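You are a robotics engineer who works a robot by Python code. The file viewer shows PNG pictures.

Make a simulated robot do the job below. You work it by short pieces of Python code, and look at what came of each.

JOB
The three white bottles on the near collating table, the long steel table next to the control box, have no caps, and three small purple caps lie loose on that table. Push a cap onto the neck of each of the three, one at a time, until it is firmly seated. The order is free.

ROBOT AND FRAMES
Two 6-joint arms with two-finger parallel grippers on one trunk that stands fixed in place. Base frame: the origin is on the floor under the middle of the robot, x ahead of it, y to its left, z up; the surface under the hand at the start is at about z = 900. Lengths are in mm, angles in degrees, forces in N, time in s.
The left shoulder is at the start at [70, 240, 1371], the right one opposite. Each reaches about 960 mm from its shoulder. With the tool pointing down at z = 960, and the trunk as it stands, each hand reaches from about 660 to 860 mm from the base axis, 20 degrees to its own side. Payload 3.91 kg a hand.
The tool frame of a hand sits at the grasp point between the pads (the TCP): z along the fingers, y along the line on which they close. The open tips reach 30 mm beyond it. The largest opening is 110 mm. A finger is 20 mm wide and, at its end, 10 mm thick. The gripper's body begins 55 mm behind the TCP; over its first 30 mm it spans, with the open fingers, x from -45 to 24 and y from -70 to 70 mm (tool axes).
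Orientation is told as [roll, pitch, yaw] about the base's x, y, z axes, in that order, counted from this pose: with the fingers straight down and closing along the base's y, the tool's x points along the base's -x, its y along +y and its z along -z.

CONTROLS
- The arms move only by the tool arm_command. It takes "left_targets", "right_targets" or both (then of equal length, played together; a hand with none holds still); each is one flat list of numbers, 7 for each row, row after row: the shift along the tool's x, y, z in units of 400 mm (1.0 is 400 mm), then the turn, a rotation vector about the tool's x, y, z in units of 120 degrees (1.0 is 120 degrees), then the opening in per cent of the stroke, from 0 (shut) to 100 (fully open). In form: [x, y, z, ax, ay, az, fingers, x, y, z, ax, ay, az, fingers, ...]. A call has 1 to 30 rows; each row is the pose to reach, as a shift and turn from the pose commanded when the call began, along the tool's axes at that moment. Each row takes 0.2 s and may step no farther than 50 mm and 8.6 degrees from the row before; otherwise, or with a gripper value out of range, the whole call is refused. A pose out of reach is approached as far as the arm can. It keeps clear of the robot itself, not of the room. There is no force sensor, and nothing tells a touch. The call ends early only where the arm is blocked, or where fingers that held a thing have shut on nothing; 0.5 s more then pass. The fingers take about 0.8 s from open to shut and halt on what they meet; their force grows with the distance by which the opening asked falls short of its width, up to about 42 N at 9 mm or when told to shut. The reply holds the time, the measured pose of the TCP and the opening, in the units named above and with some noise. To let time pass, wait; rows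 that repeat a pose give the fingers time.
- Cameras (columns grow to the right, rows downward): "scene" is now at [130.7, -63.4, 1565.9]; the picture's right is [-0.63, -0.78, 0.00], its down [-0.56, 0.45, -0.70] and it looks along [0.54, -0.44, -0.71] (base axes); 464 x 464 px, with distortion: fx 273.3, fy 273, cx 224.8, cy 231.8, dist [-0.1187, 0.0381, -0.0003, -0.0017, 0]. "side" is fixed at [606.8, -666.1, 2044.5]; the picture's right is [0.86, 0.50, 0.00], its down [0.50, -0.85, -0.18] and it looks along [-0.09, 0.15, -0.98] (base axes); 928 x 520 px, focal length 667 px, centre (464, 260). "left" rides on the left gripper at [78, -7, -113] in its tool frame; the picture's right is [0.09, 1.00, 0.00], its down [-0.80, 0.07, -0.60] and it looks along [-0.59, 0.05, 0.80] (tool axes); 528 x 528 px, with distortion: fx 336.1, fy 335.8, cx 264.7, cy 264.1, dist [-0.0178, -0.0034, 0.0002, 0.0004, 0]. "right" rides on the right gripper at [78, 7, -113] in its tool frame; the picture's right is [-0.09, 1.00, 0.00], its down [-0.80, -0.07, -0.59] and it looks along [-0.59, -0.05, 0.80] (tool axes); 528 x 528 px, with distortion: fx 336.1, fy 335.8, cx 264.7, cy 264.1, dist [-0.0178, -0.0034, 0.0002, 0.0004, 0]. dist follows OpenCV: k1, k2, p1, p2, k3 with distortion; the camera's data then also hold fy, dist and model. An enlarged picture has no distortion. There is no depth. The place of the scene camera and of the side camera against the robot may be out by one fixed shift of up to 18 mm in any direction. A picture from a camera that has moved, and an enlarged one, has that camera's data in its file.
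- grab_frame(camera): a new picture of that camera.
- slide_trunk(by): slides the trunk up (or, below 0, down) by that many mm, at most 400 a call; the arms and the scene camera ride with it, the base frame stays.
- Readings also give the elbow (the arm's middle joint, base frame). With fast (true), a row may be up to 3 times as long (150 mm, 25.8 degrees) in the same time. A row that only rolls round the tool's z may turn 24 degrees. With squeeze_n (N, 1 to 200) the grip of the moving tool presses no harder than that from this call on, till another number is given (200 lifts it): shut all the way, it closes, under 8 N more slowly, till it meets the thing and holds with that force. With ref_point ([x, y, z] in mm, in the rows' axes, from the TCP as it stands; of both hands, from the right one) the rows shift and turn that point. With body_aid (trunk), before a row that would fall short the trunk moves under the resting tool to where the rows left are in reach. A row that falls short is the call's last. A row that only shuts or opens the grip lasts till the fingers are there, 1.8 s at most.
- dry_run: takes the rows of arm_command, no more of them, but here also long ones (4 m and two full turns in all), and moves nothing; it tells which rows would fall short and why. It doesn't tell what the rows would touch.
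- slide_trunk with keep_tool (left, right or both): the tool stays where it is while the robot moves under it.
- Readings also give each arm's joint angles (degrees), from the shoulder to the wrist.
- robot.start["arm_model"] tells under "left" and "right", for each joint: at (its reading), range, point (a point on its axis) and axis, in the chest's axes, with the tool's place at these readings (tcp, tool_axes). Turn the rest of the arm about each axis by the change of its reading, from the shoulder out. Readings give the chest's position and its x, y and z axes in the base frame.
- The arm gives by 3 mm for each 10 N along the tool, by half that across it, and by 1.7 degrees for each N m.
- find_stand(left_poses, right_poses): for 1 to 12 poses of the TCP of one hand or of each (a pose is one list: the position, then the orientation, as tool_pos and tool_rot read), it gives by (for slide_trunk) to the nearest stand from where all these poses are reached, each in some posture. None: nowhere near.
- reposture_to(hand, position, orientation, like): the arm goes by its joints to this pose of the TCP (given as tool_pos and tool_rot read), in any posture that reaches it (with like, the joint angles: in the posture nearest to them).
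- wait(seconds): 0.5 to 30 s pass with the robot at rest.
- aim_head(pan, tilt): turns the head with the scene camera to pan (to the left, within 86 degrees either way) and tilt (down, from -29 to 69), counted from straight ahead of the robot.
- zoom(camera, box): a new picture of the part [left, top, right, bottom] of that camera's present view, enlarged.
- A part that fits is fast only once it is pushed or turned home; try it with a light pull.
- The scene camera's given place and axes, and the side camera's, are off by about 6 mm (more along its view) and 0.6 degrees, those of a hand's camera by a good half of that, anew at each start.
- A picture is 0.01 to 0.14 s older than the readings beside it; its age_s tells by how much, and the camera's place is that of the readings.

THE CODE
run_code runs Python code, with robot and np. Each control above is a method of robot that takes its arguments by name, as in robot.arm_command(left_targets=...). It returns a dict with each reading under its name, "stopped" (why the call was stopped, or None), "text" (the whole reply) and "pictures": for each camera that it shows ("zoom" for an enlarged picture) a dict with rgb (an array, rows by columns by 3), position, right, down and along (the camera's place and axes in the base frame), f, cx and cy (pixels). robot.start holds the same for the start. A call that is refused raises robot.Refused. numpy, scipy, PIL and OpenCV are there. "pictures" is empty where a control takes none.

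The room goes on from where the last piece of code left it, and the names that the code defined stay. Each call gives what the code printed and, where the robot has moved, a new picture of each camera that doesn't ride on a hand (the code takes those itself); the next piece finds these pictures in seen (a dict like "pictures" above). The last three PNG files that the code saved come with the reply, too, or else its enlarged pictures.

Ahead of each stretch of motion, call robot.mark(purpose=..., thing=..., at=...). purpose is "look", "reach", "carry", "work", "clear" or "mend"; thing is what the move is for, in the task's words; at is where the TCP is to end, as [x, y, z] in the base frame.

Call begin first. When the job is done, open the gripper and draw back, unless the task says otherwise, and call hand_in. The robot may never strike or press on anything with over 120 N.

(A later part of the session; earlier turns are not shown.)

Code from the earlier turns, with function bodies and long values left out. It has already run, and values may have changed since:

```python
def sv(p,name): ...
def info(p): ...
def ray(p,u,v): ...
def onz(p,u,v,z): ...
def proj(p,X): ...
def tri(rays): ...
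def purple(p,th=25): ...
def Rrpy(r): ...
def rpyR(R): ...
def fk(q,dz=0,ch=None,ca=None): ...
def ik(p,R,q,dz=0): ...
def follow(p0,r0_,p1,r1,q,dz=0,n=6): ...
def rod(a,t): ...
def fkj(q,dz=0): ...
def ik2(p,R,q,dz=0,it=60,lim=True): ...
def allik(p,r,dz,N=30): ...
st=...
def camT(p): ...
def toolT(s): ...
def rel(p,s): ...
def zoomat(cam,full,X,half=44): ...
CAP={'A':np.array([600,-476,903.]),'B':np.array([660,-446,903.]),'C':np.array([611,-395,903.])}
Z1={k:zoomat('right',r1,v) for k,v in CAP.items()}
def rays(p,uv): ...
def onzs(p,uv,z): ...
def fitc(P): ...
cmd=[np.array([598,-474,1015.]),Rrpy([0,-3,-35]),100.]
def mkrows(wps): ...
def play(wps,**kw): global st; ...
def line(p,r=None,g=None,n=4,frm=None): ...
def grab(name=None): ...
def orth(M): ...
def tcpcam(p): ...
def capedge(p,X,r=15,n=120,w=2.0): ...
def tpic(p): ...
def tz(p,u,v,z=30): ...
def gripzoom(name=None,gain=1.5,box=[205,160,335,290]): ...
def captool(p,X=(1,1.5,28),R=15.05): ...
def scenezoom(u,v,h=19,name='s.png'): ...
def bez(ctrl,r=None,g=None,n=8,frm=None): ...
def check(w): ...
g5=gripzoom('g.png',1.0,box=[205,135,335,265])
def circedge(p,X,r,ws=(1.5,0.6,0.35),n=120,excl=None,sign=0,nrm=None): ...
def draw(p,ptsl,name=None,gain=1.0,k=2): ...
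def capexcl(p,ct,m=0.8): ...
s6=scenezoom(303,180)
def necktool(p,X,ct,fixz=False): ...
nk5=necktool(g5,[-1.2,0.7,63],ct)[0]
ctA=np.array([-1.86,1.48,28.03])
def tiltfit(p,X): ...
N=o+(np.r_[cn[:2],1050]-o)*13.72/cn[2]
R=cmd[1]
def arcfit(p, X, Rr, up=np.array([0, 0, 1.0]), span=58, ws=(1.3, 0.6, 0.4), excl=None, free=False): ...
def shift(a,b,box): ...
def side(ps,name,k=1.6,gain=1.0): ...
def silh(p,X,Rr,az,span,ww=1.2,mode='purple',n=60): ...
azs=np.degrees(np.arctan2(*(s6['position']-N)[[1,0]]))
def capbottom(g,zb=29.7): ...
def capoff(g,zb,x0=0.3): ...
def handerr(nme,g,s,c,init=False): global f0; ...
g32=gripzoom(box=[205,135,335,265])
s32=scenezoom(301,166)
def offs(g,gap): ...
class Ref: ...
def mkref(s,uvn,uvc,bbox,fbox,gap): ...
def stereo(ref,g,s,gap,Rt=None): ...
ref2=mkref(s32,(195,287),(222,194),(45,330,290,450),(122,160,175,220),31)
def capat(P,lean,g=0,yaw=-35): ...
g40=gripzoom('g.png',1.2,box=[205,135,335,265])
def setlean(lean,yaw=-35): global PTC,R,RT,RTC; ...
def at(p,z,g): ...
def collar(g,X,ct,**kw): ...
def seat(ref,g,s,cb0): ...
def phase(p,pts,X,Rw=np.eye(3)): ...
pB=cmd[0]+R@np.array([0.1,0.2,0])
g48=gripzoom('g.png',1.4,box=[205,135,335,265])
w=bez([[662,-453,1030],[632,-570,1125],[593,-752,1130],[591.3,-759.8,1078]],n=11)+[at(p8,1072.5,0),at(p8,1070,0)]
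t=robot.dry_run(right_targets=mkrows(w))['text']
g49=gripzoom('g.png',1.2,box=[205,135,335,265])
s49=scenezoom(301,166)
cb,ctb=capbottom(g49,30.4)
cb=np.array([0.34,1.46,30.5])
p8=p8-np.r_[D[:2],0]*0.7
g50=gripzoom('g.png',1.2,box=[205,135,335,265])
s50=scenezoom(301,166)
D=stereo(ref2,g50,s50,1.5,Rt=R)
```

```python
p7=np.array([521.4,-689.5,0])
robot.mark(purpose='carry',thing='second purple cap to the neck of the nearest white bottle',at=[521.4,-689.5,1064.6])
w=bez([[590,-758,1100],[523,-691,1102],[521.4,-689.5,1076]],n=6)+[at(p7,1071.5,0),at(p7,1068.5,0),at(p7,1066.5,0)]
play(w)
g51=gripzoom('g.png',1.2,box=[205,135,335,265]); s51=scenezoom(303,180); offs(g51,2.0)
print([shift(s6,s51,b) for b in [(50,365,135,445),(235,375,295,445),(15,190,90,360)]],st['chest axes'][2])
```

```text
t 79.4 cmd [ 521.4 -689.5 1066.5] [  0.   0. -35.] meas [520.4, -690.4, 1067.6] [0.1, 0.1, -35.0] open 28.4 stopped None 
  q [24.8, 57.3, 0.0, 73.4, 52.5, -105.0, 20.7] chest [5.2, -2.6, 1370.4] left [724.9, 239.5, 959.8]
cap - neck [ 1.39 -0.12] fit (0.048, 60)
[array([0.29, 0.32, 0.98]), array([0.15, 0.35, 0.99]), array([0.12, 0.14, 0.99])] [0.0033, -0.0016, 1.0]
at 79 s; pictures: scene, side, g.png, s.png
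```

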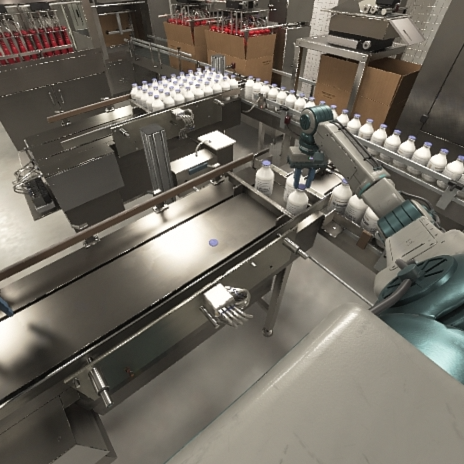

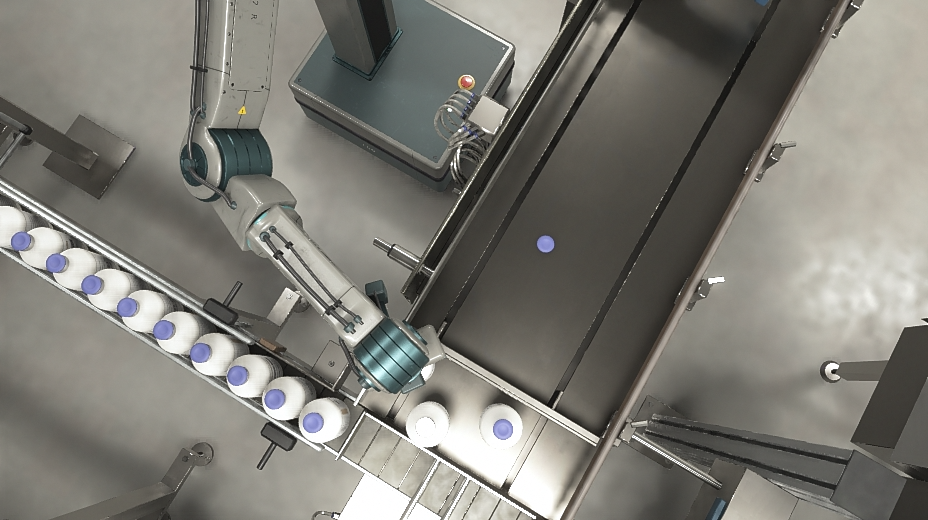

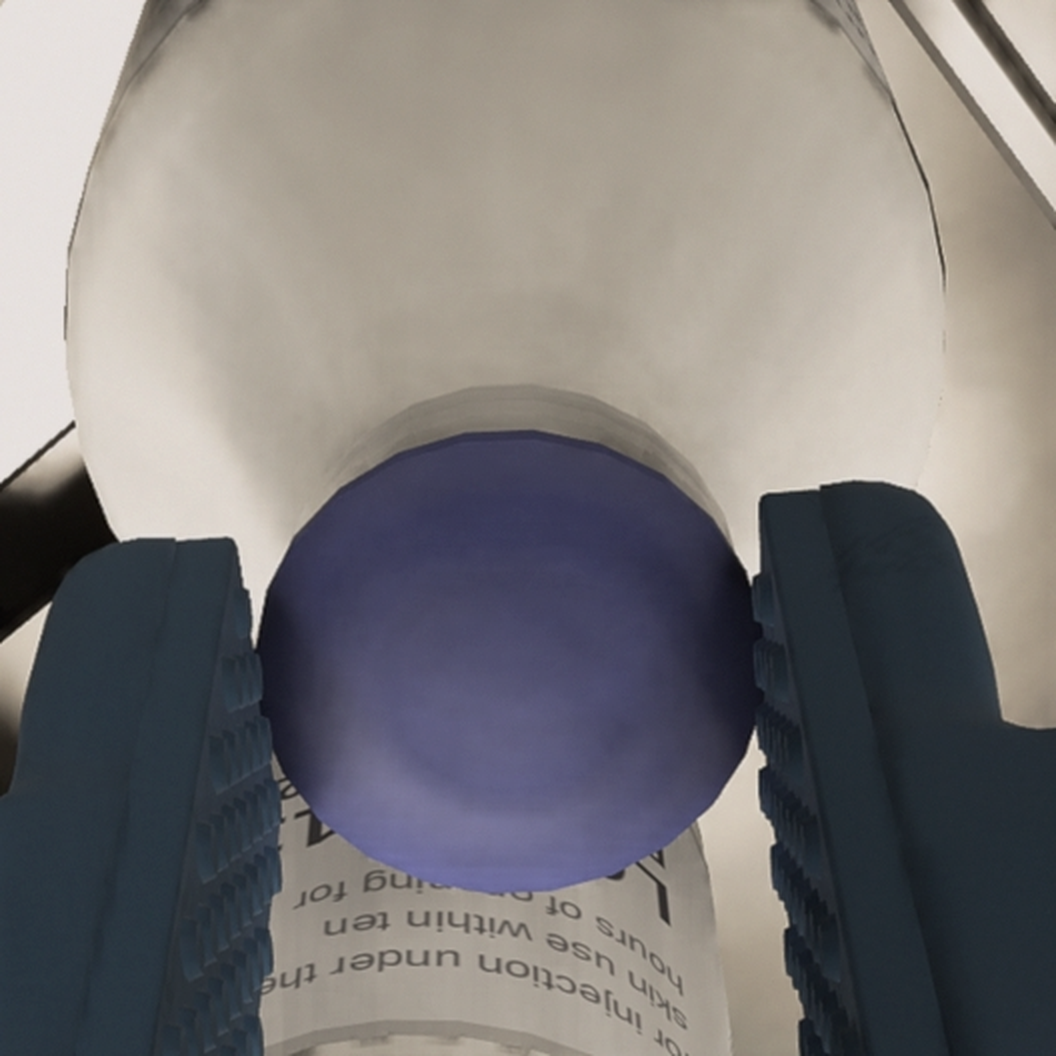

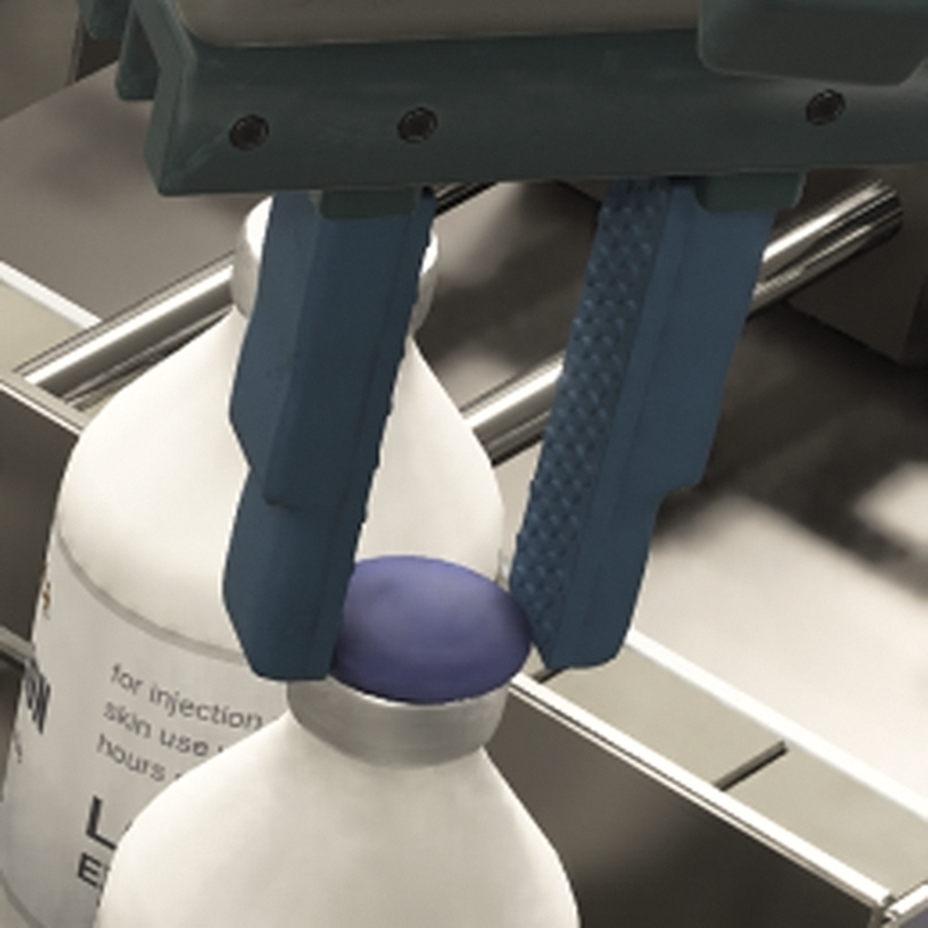

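```python
p7=p7+R@np.array([-1.8,0.1,0])
play([at(p7,1066.3,0),at(p7,1065.8,0)])
g52=gripzoom('g.png',1.2,box=[205,135,335,265]); s52=scenezoom(303,180); offs(g52,1.5)
print([shift(s6,s52,b) for b in [(50,365,135,445),(235,375,295,445),(15,190,90,360)]],st['chest axes'][2])
```

```text
t 80.4 cmd [ 522.93 -690.45 1065.8 ] [  0.   0. -35.] meas [522.9, -689.2, 1066.9] [0.2, 0.1, -35.0] open 28.4 stopped None 
  q [25.3, 57.0, 0.0, 72.8, 52.0, -105.0, 20.3] chest [5.7, -2.4, 1370.3] left [724.7, 239.7, 959.9]
cap - neck [-1.26  0.  ] fit (0.045, 60)
[array([2.88, 2.4 , 0.73]), array([2.5 , 2.58, 0.98]), array([0.08, 0.19, 0.99])] [0.0031, -0.0016, 1.0]
at 80 s; pictures: scene, side, g.png, s.png
```

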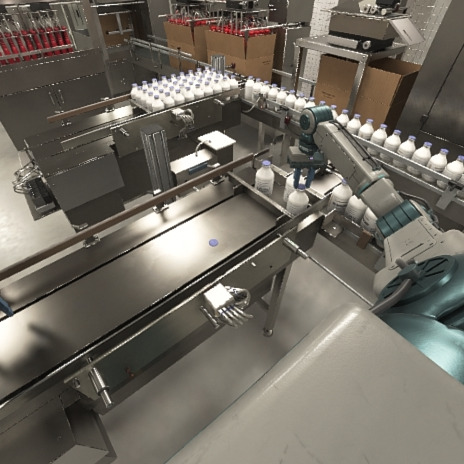

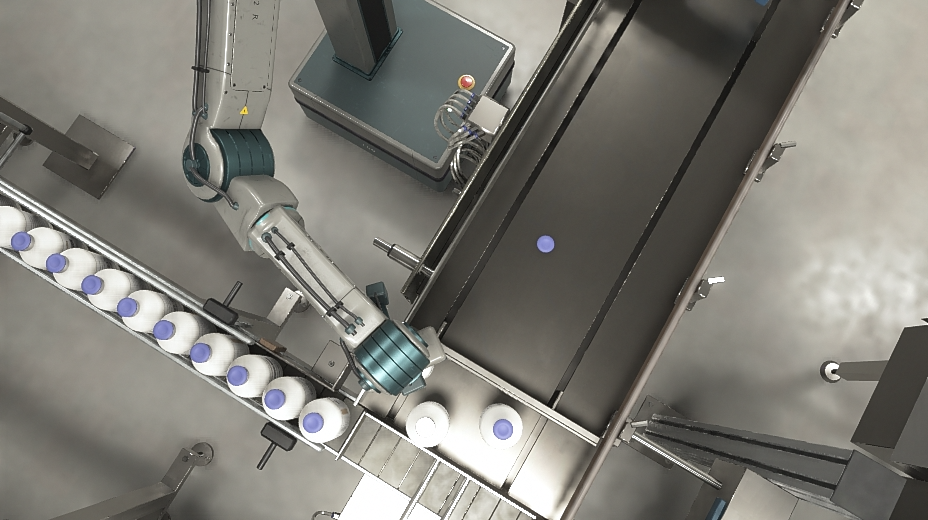

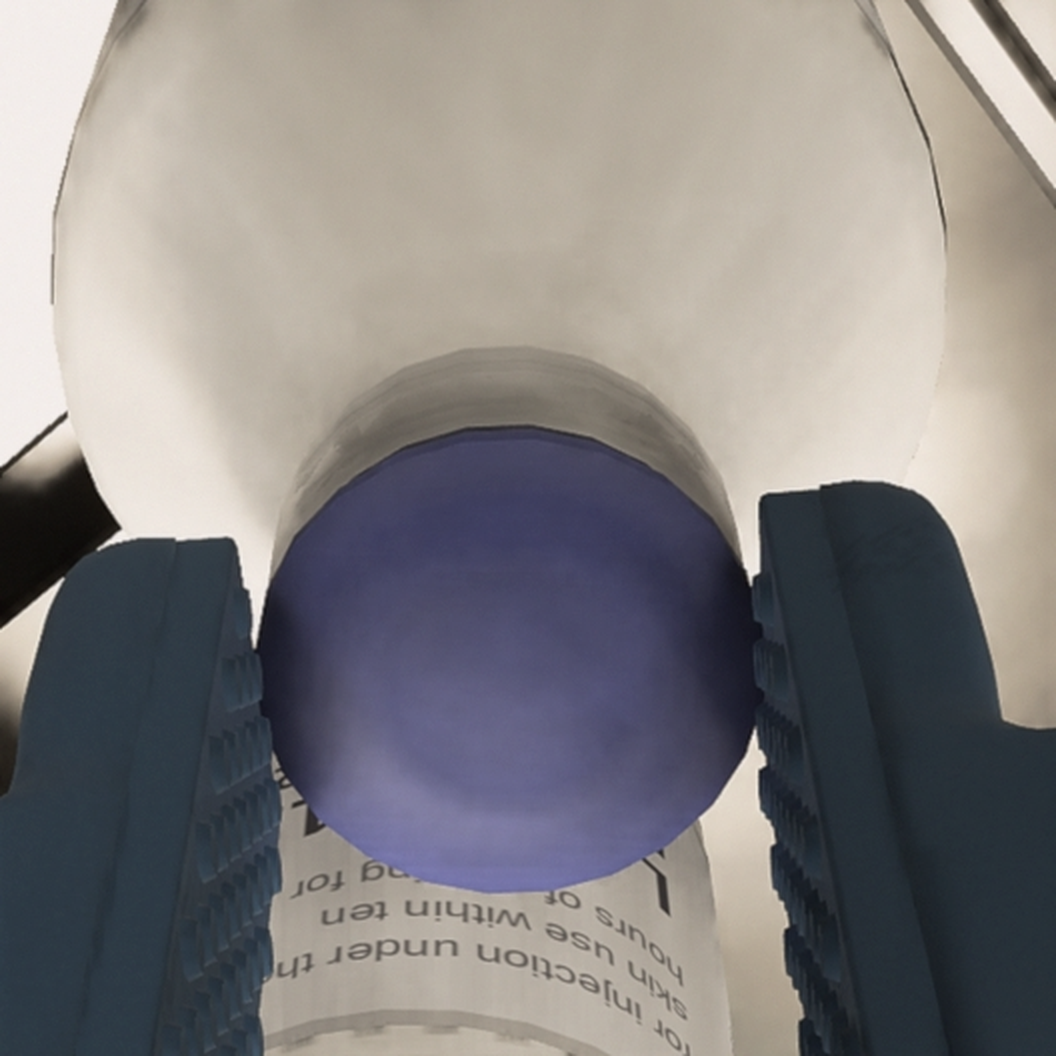

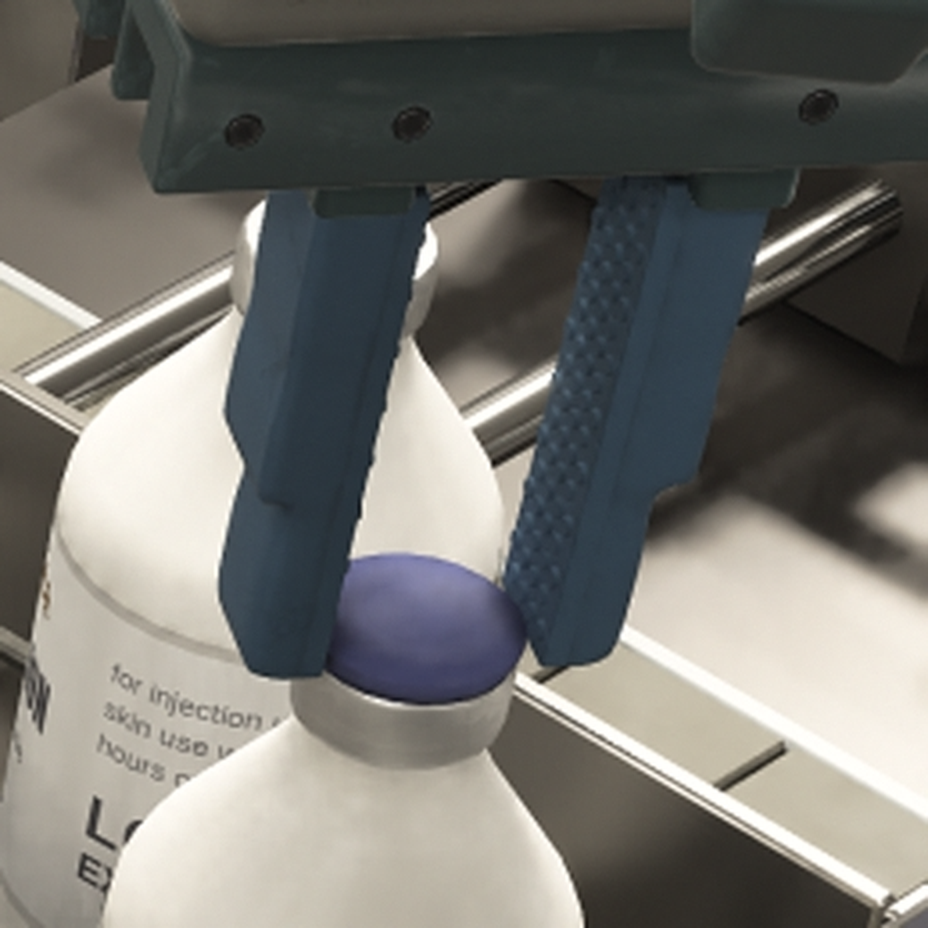

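```python
ref1=Ref(); ref1.s=s6; ref1.N=N; ref1.az=azs; ref1.bbox=(235,375,295,445)
robot.mark(purpose='work',thing='press the second purple cap home on the nearest bottle',at=[float(p7[0]),float(p7[1]),1052.0])
play([at(p7,z,0) for z in (1063.5,1060.5,1057,1054,1052,1052)])
g53=gripzoom(box=[205,135,335,265]); s53=scenezoom(303,180); seat(ref1,g53,s53,cb); print(st['chest axes'][2])
robot.mark(purpose='work',thing='check the second purple cap with a light pull',at=[float(p7[0]),float(p7[1]),1068.5])
play([at(p7,z,0) for z in (1057,1062,1065,1067,1068.5)],squeeze_n=12)
g54=gripzoom(box=[205,135,335,265]); s54=scenezoom(303,180); seat(ref1,g54,s54,cb); print(st['chest axes'][2])
print([shift(s52,s54,b) for b in [(50,365,135,445),(235,375,295,445),(15,190,90,360)]])
side([g53,g54],'g.png',1.8,1.2); side([s52,s54],'s.png',2)
```

```text
t 81.7 cmd [ 522.93 -690.45 1052.  ] [  0.   0. -35.] meas [520.3, -690.8, 1064.2] [0.0, -0.1, -35.1] open 28.4 stopped None 
  q [25.7, 56.3, 0.0, 71.6, 50.8, -104.6, 19.4] chest [-1.2, 2.4, 1370.6] left [723.6, 241.5, 961.9]
scene [-0.57  0.02] hand [-0.75 -0.07] dx,dy,h [-0.84 -0.08 -0.19] h if centred 0.36
[-0.0001, 0.0019, 1.0]
t 83.2 cmd [ 522.93 -690.45 1068.5 ] [  0.   0. -35.] meas [523.8, -691.2, 1069.3] [0.0, 0.0, -35.1] open 28.6 stopped None 
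  q [25.8, 56.8, 0.0, 72.7, 51.4, -105.4, 20.1] chest [4.6, -2.5, 1369.6] left [724.1, 239.0, 961.5]
scene [-1.06 -0.08] hand [-0.89 -0.08] dx,dy,h [-0.85 -0.04  0.14] h if centred 0.7
[0.0034, -0.0018, 1.0]
[array([  0.22, -18.29,   0.56]), array([ -0.41, -16.26,   0.93]), array([ 0.81, -0.23,  0.98])]
at 83 s; pictures: scene, side, g.png, s.png
```

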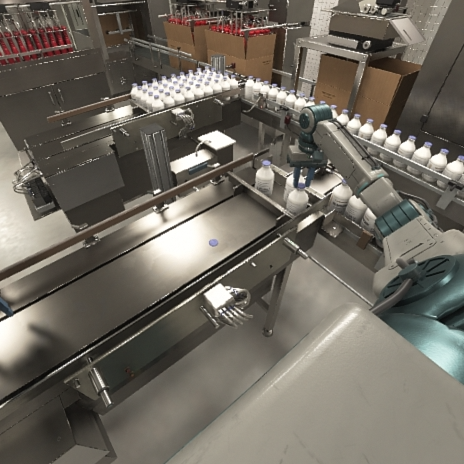

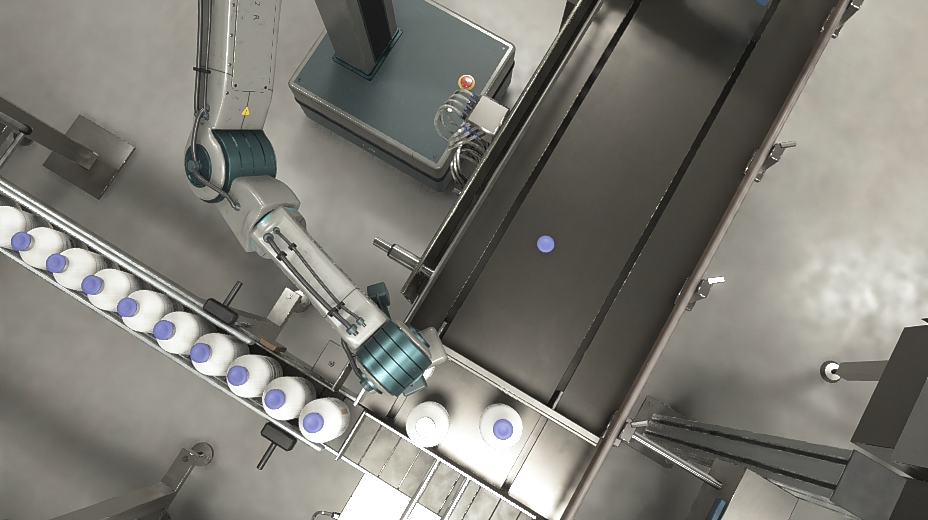

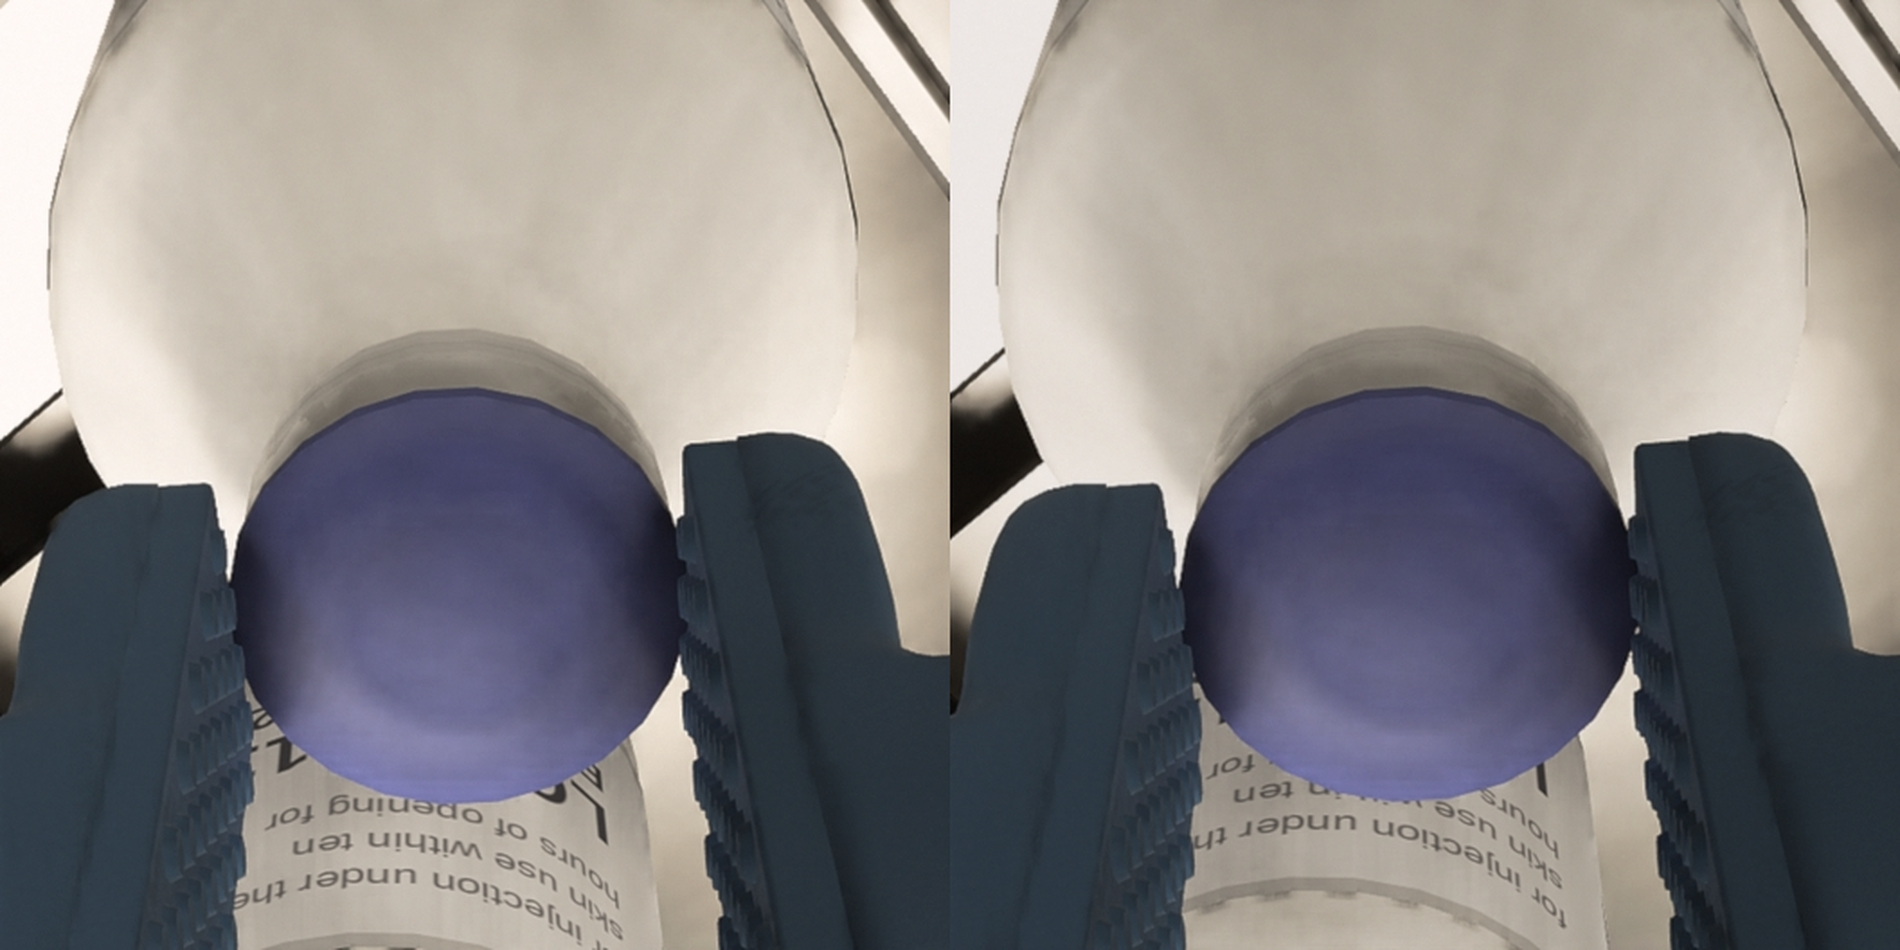

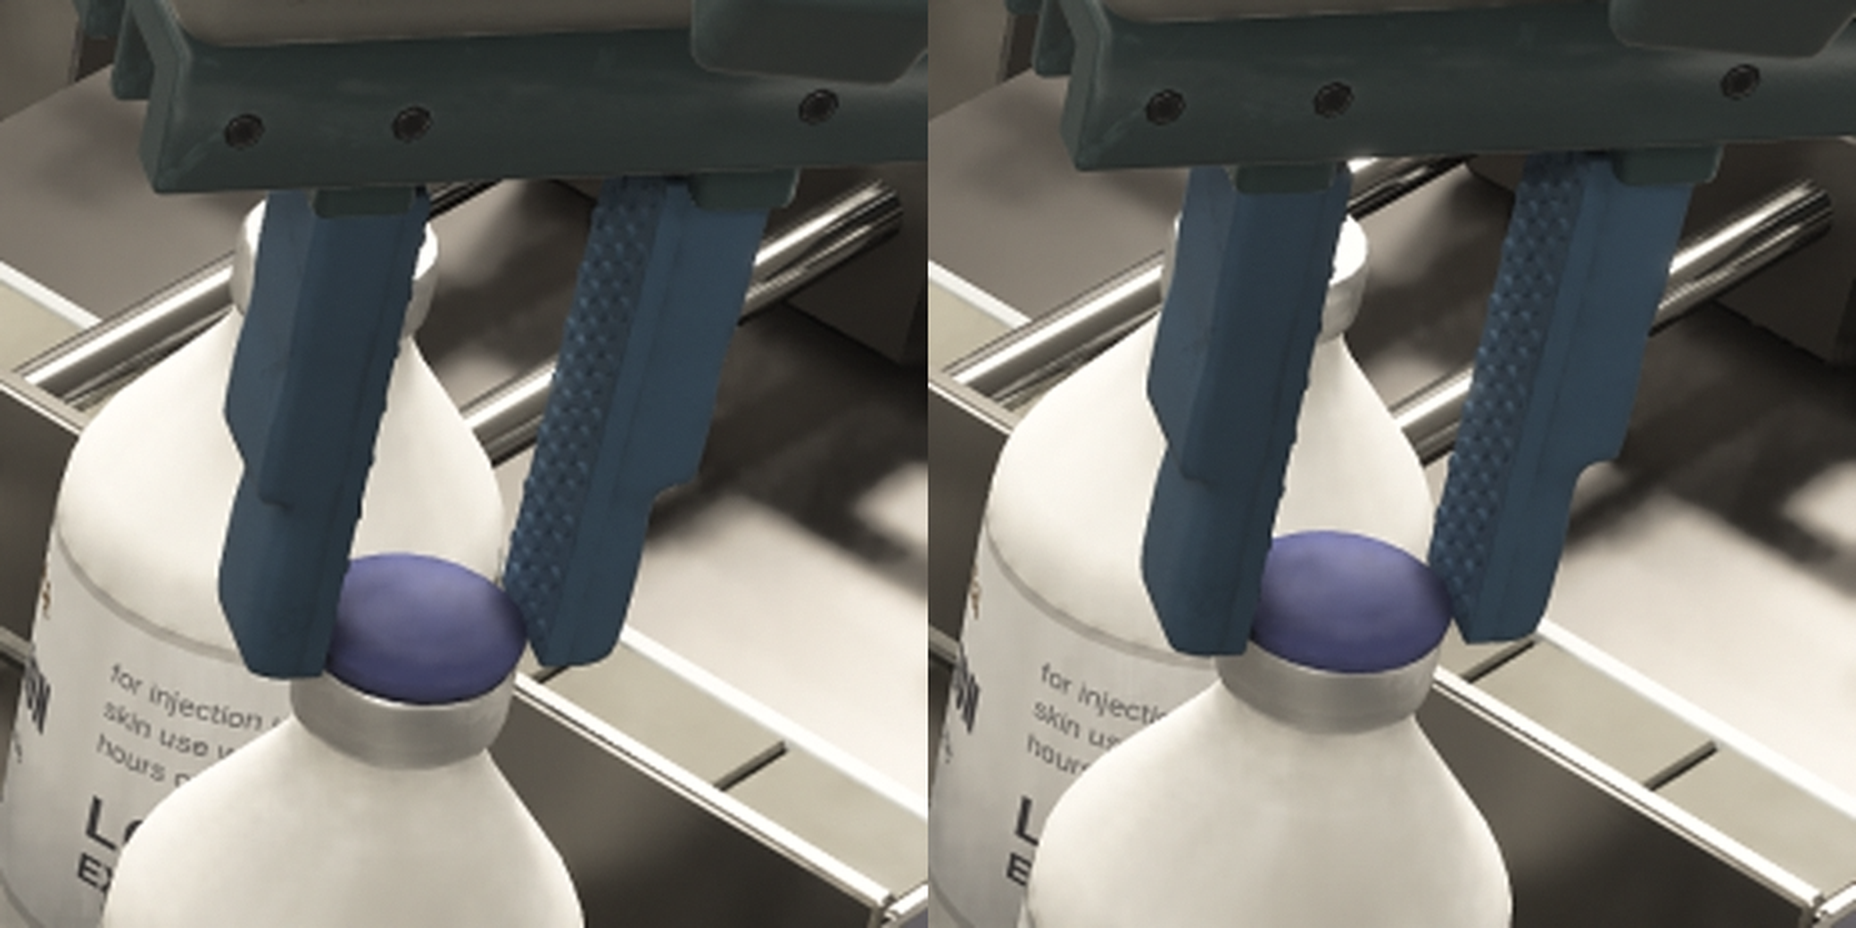

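```python
robot.mark(purpose='clear',thing='second purple cap, seated on the nearest bottle',at=[float(p7[0]),float(p7[1]),1072.0])
play([at(p7,z,0) for z in (1065.5,1063,1061)])
g55=gripzoom(box=[205,135,335,265]); s55=scenezoom(303,180); seat(ref1,g55,s55,cb); print(st['chest axes'][2])
play([at(p7,1063.5,0),at(p7,1063.5,40)])
g56=gripzoom(box=[205,135,335,265]); s56=scenezoom(303,180); seat(ref1,g56,s56,capbottom(g56,captool(g56)[0][2]+2.4)[0])
pC=np.array([610.0,-399.5,0])
w=[at(p7,1072,40)]; w+=bez([[524,-689,1105],[605,-610,1080],[622,-470,985],[610,-399.5,975],[610,-399.5,937]],n=11,frm=w[0]); w+=[at(pC,933.5,40)]
check(w)
```

```text
t 84.2 cmd [ 522.93 -690.45 1061.  ] [  0.   0. -35.] meas [522.2, -690.5, 1063.8] [-0.1, -0.1, -35.1] open 28.6 stopped None 
  q [25.3, 56.7, 0.0, 72.6, 51.4, -104.8, 20.1] chest [3.5, -1.4, 1370.6] left [723.1, 241.1, 961.5]
scene [-0.76  0.12] hand [-0.79 -0.03] dx,dy,h [-0.87  0.01 -0.1 ] h if centred 0.45
[0.0024, -0.0008, 1.0]
t 85.0 cmd [ 522.93 -690.45 1063.5 ] [  0.   0. -35.] meas [523.0, -690.8, 1065.3] [-0.1, 0.0, -35.1] open 44.3 stopped None 
  q [25.3, 56.7, 0.0, 72.7, 51.5, -105.0, 20.2] chest [4.9, -2.8, 1370.4] left [724.2, 238.0, 959.6]
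scene [-0.72  0.45] hand [-0.68 -0.07] dx,dy,h [-0.9   0.12 -0.22] h if centred 0.34
[ 522.9 -690.5 1072. ] [  26.7   56.2    0.    71.8   50.4 -105.8   19.3] 0.0
[ 530.3 -681.9 1082.7] [  28.6   55.2    0.    72.4   49.2 -107.8   19.9] 0.0
[ 545.6 -660.6 1082.1] [  30.6   52.     0.    73.3   46.1 -109.6   21. ] 0.0
[ 561.8 -632.3 1073.7] [  31.8   48.2    0.    74.4   42.6 -110.9   22.6] 0.0
[ 577.  -599.  1060.2] [  32.3   43.8    0.    75.8   39.  -111.7   24.5] 0.0
[ 590.  -562.6 1043.4] [  32.2   39.3    0.    77.3   35.3 -112.1   26.3] 0.0
[ 600.1 -525.  1024.7] [  31.7   34.6    0.    78.6   31.5 -112.2   28. ] 0.0
[ 607.  -488.  1005.7] [  30.9   30.1    0.    79.9   27.7 -112.    29.5] 0.0
[ 610.7 -453.8  987.2] [  29.9   26.     0.    80.8   24.1 -111.6   30.7] 0.0
[ 611.6 -425.   969.7] [  28.8   22.5    0.    81.5   21.  -110.9   31.5] 0.0
[ 610.7 -405.2  952.6] [  27.6   19.9    0.    81.6   18.7 -109.7   31.9] 0.0
[ 610.  -399.5  937. ] [  26.8   19.     0.    80.6   17.8 -107.9   31.8] 0.0
[ 610.  -399.5  933.5] [  26.7   18.9    0.    80.3   17.7 -107.5   31.7] 0.0
every row is in reach
at 85 s; pictures: scene, side, s.png
```

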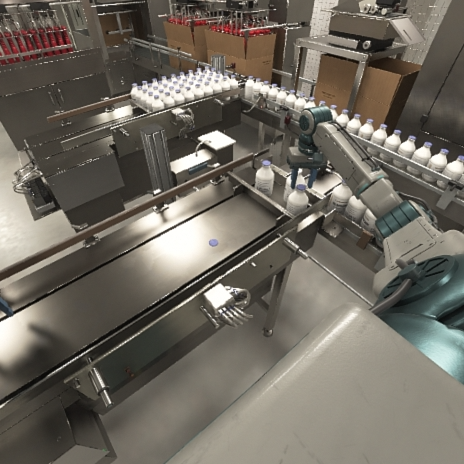

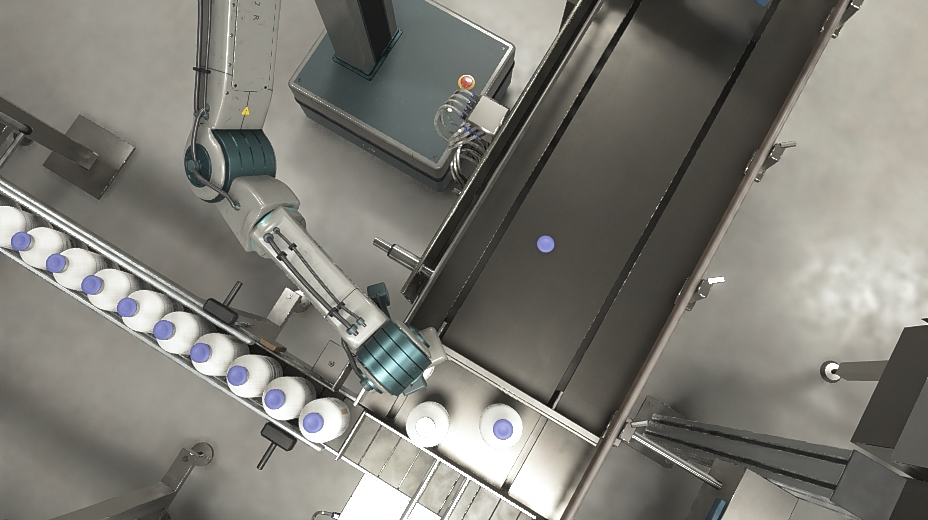

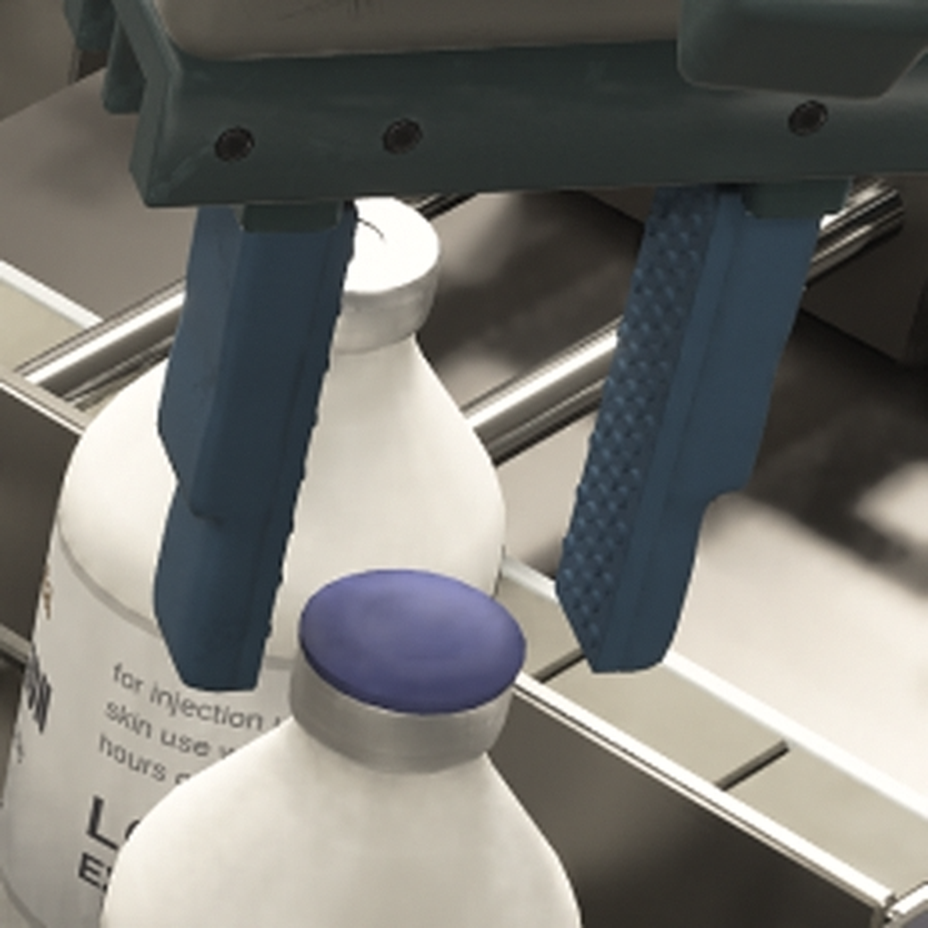

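```python
w=[at(p7,1076,40)]; w+=bez([[523,-690,1118],[603,-615,1085],[622,-470,985],[610,-399.5,975],[610,-399.5,937]],n=11,frm=w[0]); w+=[at(pC,933.5,40)]
robot.mark(purpose='reach',thing='third purple cap',at=[610.0,-399.5,930.0])
play(w)
g57=gripzoom('g0.png',1.4,box=[205,135,335,265]); c57=captool(g57,(0.7,1.5,32)); print(c57)
c=c57[0]
if abs(c[0]-0.7)<4 and abs(c[1]-1.5)<4 and 30<c[2]<35 and c57[1]<0.1:
    pC=cmd[0]+R@np.array([c[0]-0.7,c[1]-1.5,0]); z=933.5-(c[2]-28.75)
    play([at(pC,z+1.4,40),at(pC,z,40),at(pC,z,0)],squeeze_n=25)
    g58=gripzoom('g.png',1.4,box=[205,135,335,265]); print(captool(g58),tiltfit(g58,captool(g58)[0]),st['chest axes'][2])
```

```text
t 88.1 cmd [ 610.  -399.5  933.5] [  0.   0. -35.] meas [608.3, -396.1, 934.9] [-0.1, 0.0, -35.1] open 44.3 stopped None 
  q [26.1, 19.1, 0.0, 82.0, 18.0, -108.4, 32.3] chest [5.9, -1.4, 1370.6] left [724.1, 238.4, 959.4]
(array([-1.48,  0.65, 32.87]), np.float64(0.08008393229702848), np.int64(107))
t 89.9 cmd [ 611.3  -401.45  929.38] [  0.   0. -35.] meas [611.1, -400.7, 930.6] [0.0, 0.2, -35.1] open 28.3 stopped None 
  q [26.4, 19.2, 0.0, 80.7, 18.0, -107.6, 31.9] chest [5.9, -1.2, 1370.5] left [725.1, 239.4, 960.2]
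(array([ 2.34,  1.49, 28.02]), np.float64(0.07738735418981135), np.int64(101)) (array([ 2.09,  1.49, 28.55]), array([-0.7 , -0.19]), np.float64(0.07011436937630473)) [0.0036, -0.0006, 1.0]
at 90 s; pictures: scene, side, g0.png, g.png
```

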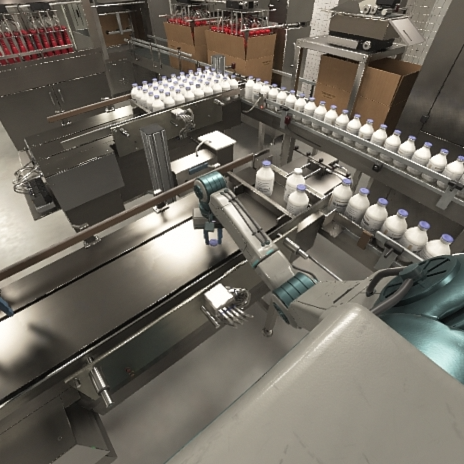

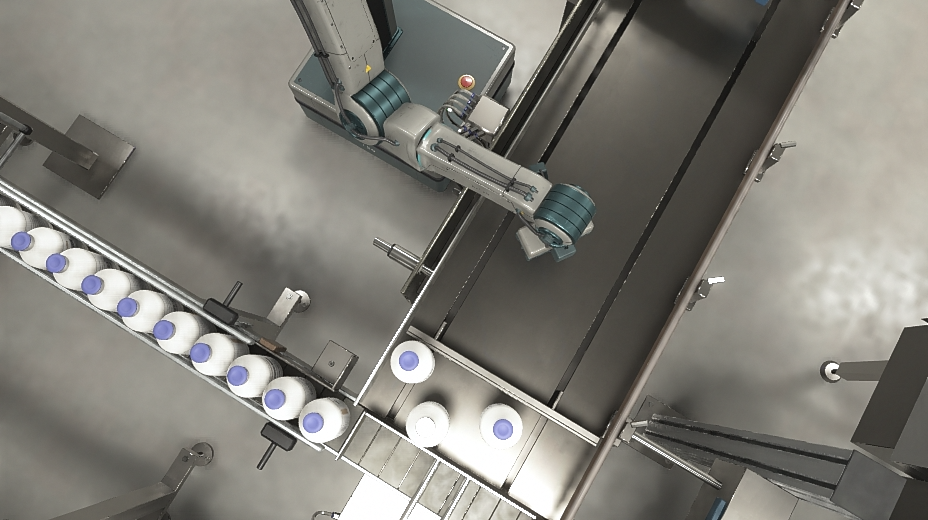

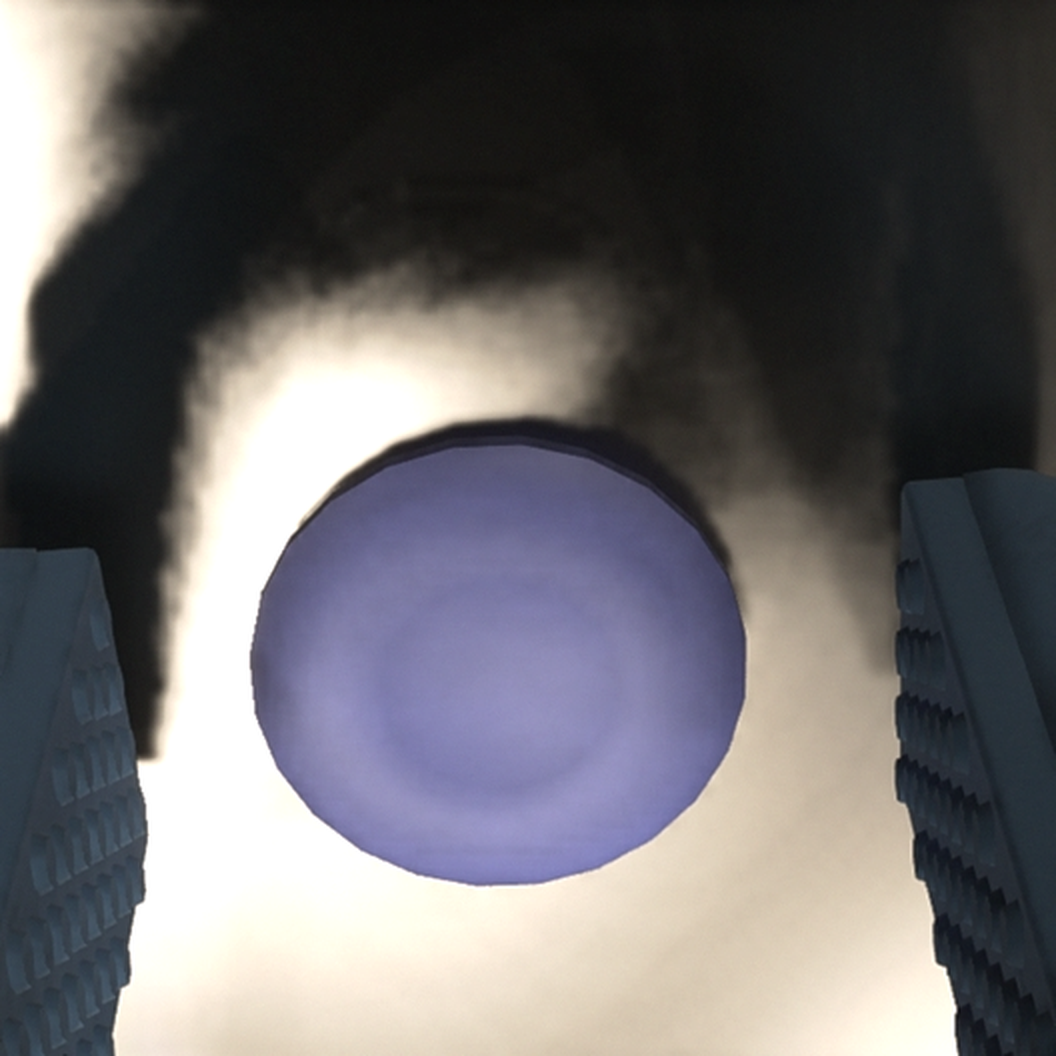

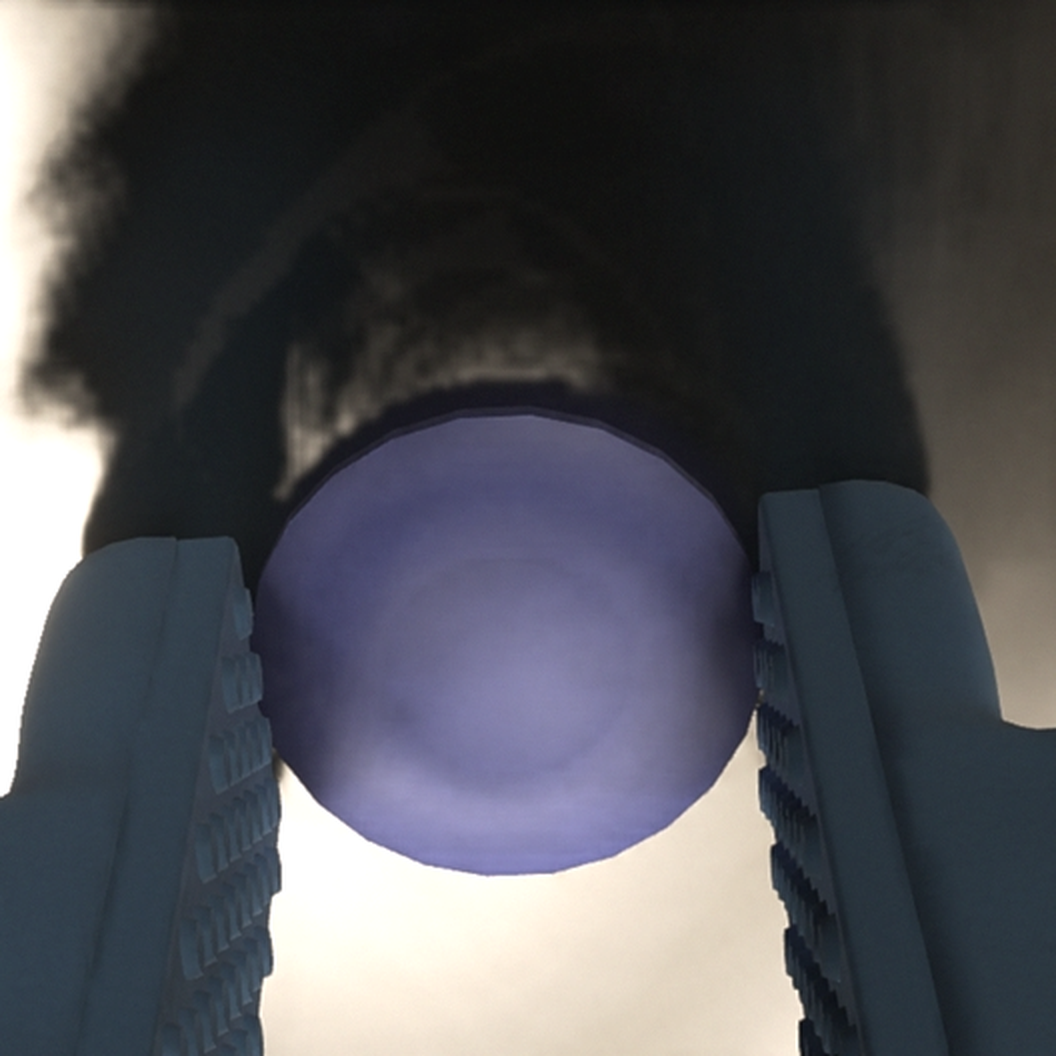

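```python
cb=np.array([1.86,1.46,29.85]); ctb=np.array([2.34,1.49,28.0])
p8=np.array([593.8,-761.2,0])
w=bez([[612,-402,985],[630,-500,1020],[615,-620,1125],[595,-755,1130],[593.8,-761.2,1078]],n=12)+[at(p8,1072,0),at(p8,1069.5,0)]
check(w)
robot.mark(purpose='carry',thing='third purple cap to the neck of the middle white bottle',at=[593.8,-761.2,1064.0])
q=np.array(st['right_joint angles']); worst=0
for p,Rt,g in w: q,e=ik2(p,Rt,q,0,lim=False); worst=min(worst,q[5])
if worst>-114: 
    play(w,squeeze_n=20)
    ref2c=Ref(); ref2c.__dict__.update(ref2.__dict__); ref2c.C=ref2.C+R@(cb-[0.34,1.46,30.5])
    g59=gripzoom('g.png',1.2,box=[205,135,335,265]); s59=scenezoom(301,166)
    D=stereo(ref2c,g59,s59,5.5,Rt=R); print([shift(s32,s59,b) for b in [(45,330,290,450),(330,260,440,400)]])
```

```text
[ 612.1 -405.6  947. ] [  27.6   19.8    0.    80.7   18.5 -108.9   31.7] 0.0
[ 614.3 -422.   969.5] [  29.1   21.9    0.    81.1   20.5 -110.9   31.4] 0.0
[ 616.4 -449.   993. ] [  31.    25.2    0.    80.5   23.2 -112.3   30.6] 0.0
[ 617.5 -483.3 1016.8] [  33.1   29.1    0.    78.8   26.3 -113.1   29.1] 0.0
[ 617.2 -522.5 1040.3] [  35.4   33.1    0.    76.1   29.  -113.5   26.8] 0.0
[ 615.5 -564.7 1062.3] [  38.    37.     0.    72.4   31.1 -113.3   23.5] 0.0
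[ 612.3 -608.2 1081.5] [  40.9   40.5    0.    67.5   32.1 -112.6   19.4] 0.0
[ 608.2 -651.3 1096. ] [  44.2   43.3    0.    61.5   31.8 -111.3   14.4] 0.0
[ 603.5 -691.9 1104.2] [  47.8   45.3    0.    54.5   30.3 -109.2    9.1] 0.0
[ 598.8 -727.4 1104.1] [  51.6   46.5    0.    46.7   27.9 -106.1    3.8] 0.0
[ 595.1 -752.8 1093.6] [  54.7   46.9    0.    39.2   25.5 -102.1   -0.4] 0.0
[ 593.8 -761.2 1078. ] [ 55.5  46.7   0.   35.4  24.7 -99.2  -2. ] 0.0
[ 593.8 -761.2 1072. ] [ 55.2  46.6   0.   34.9  24.8 -98.5  -2.1] 0.0
[ 593.8 -761.2 1069.5] [ 55.1  46.5   0.   34.6  24.8 -98.2  -2.1] 0.0
every row is in reach
t 93.1 cmd [ 593.8 -761.2 1069.5] [  0.   0. -35.] meas [595.3, -762.3, 1068.2] [0.0, 0.0, -35.1] open 28.4 stopped None 
  q [54.2, 46.9, 0.0, 36.4, 25.7, -98.9, -1.5] chest [4.5, -1.9, 1370.4] left [725.0, 239.1, 960.4]
cap-neck base [ 2.77 -2.3   4.24] tool [-3.59 -0.29 -4.24] res [ 0.38  0.15 -0.92 -0.36] match 0.99 0.75
[array([-0.58,  0.1 ,  0.99]), array([-0.57,  0.06,  1.  ])]
at 93 s; pictures: scene, side, g.png, s.png
```

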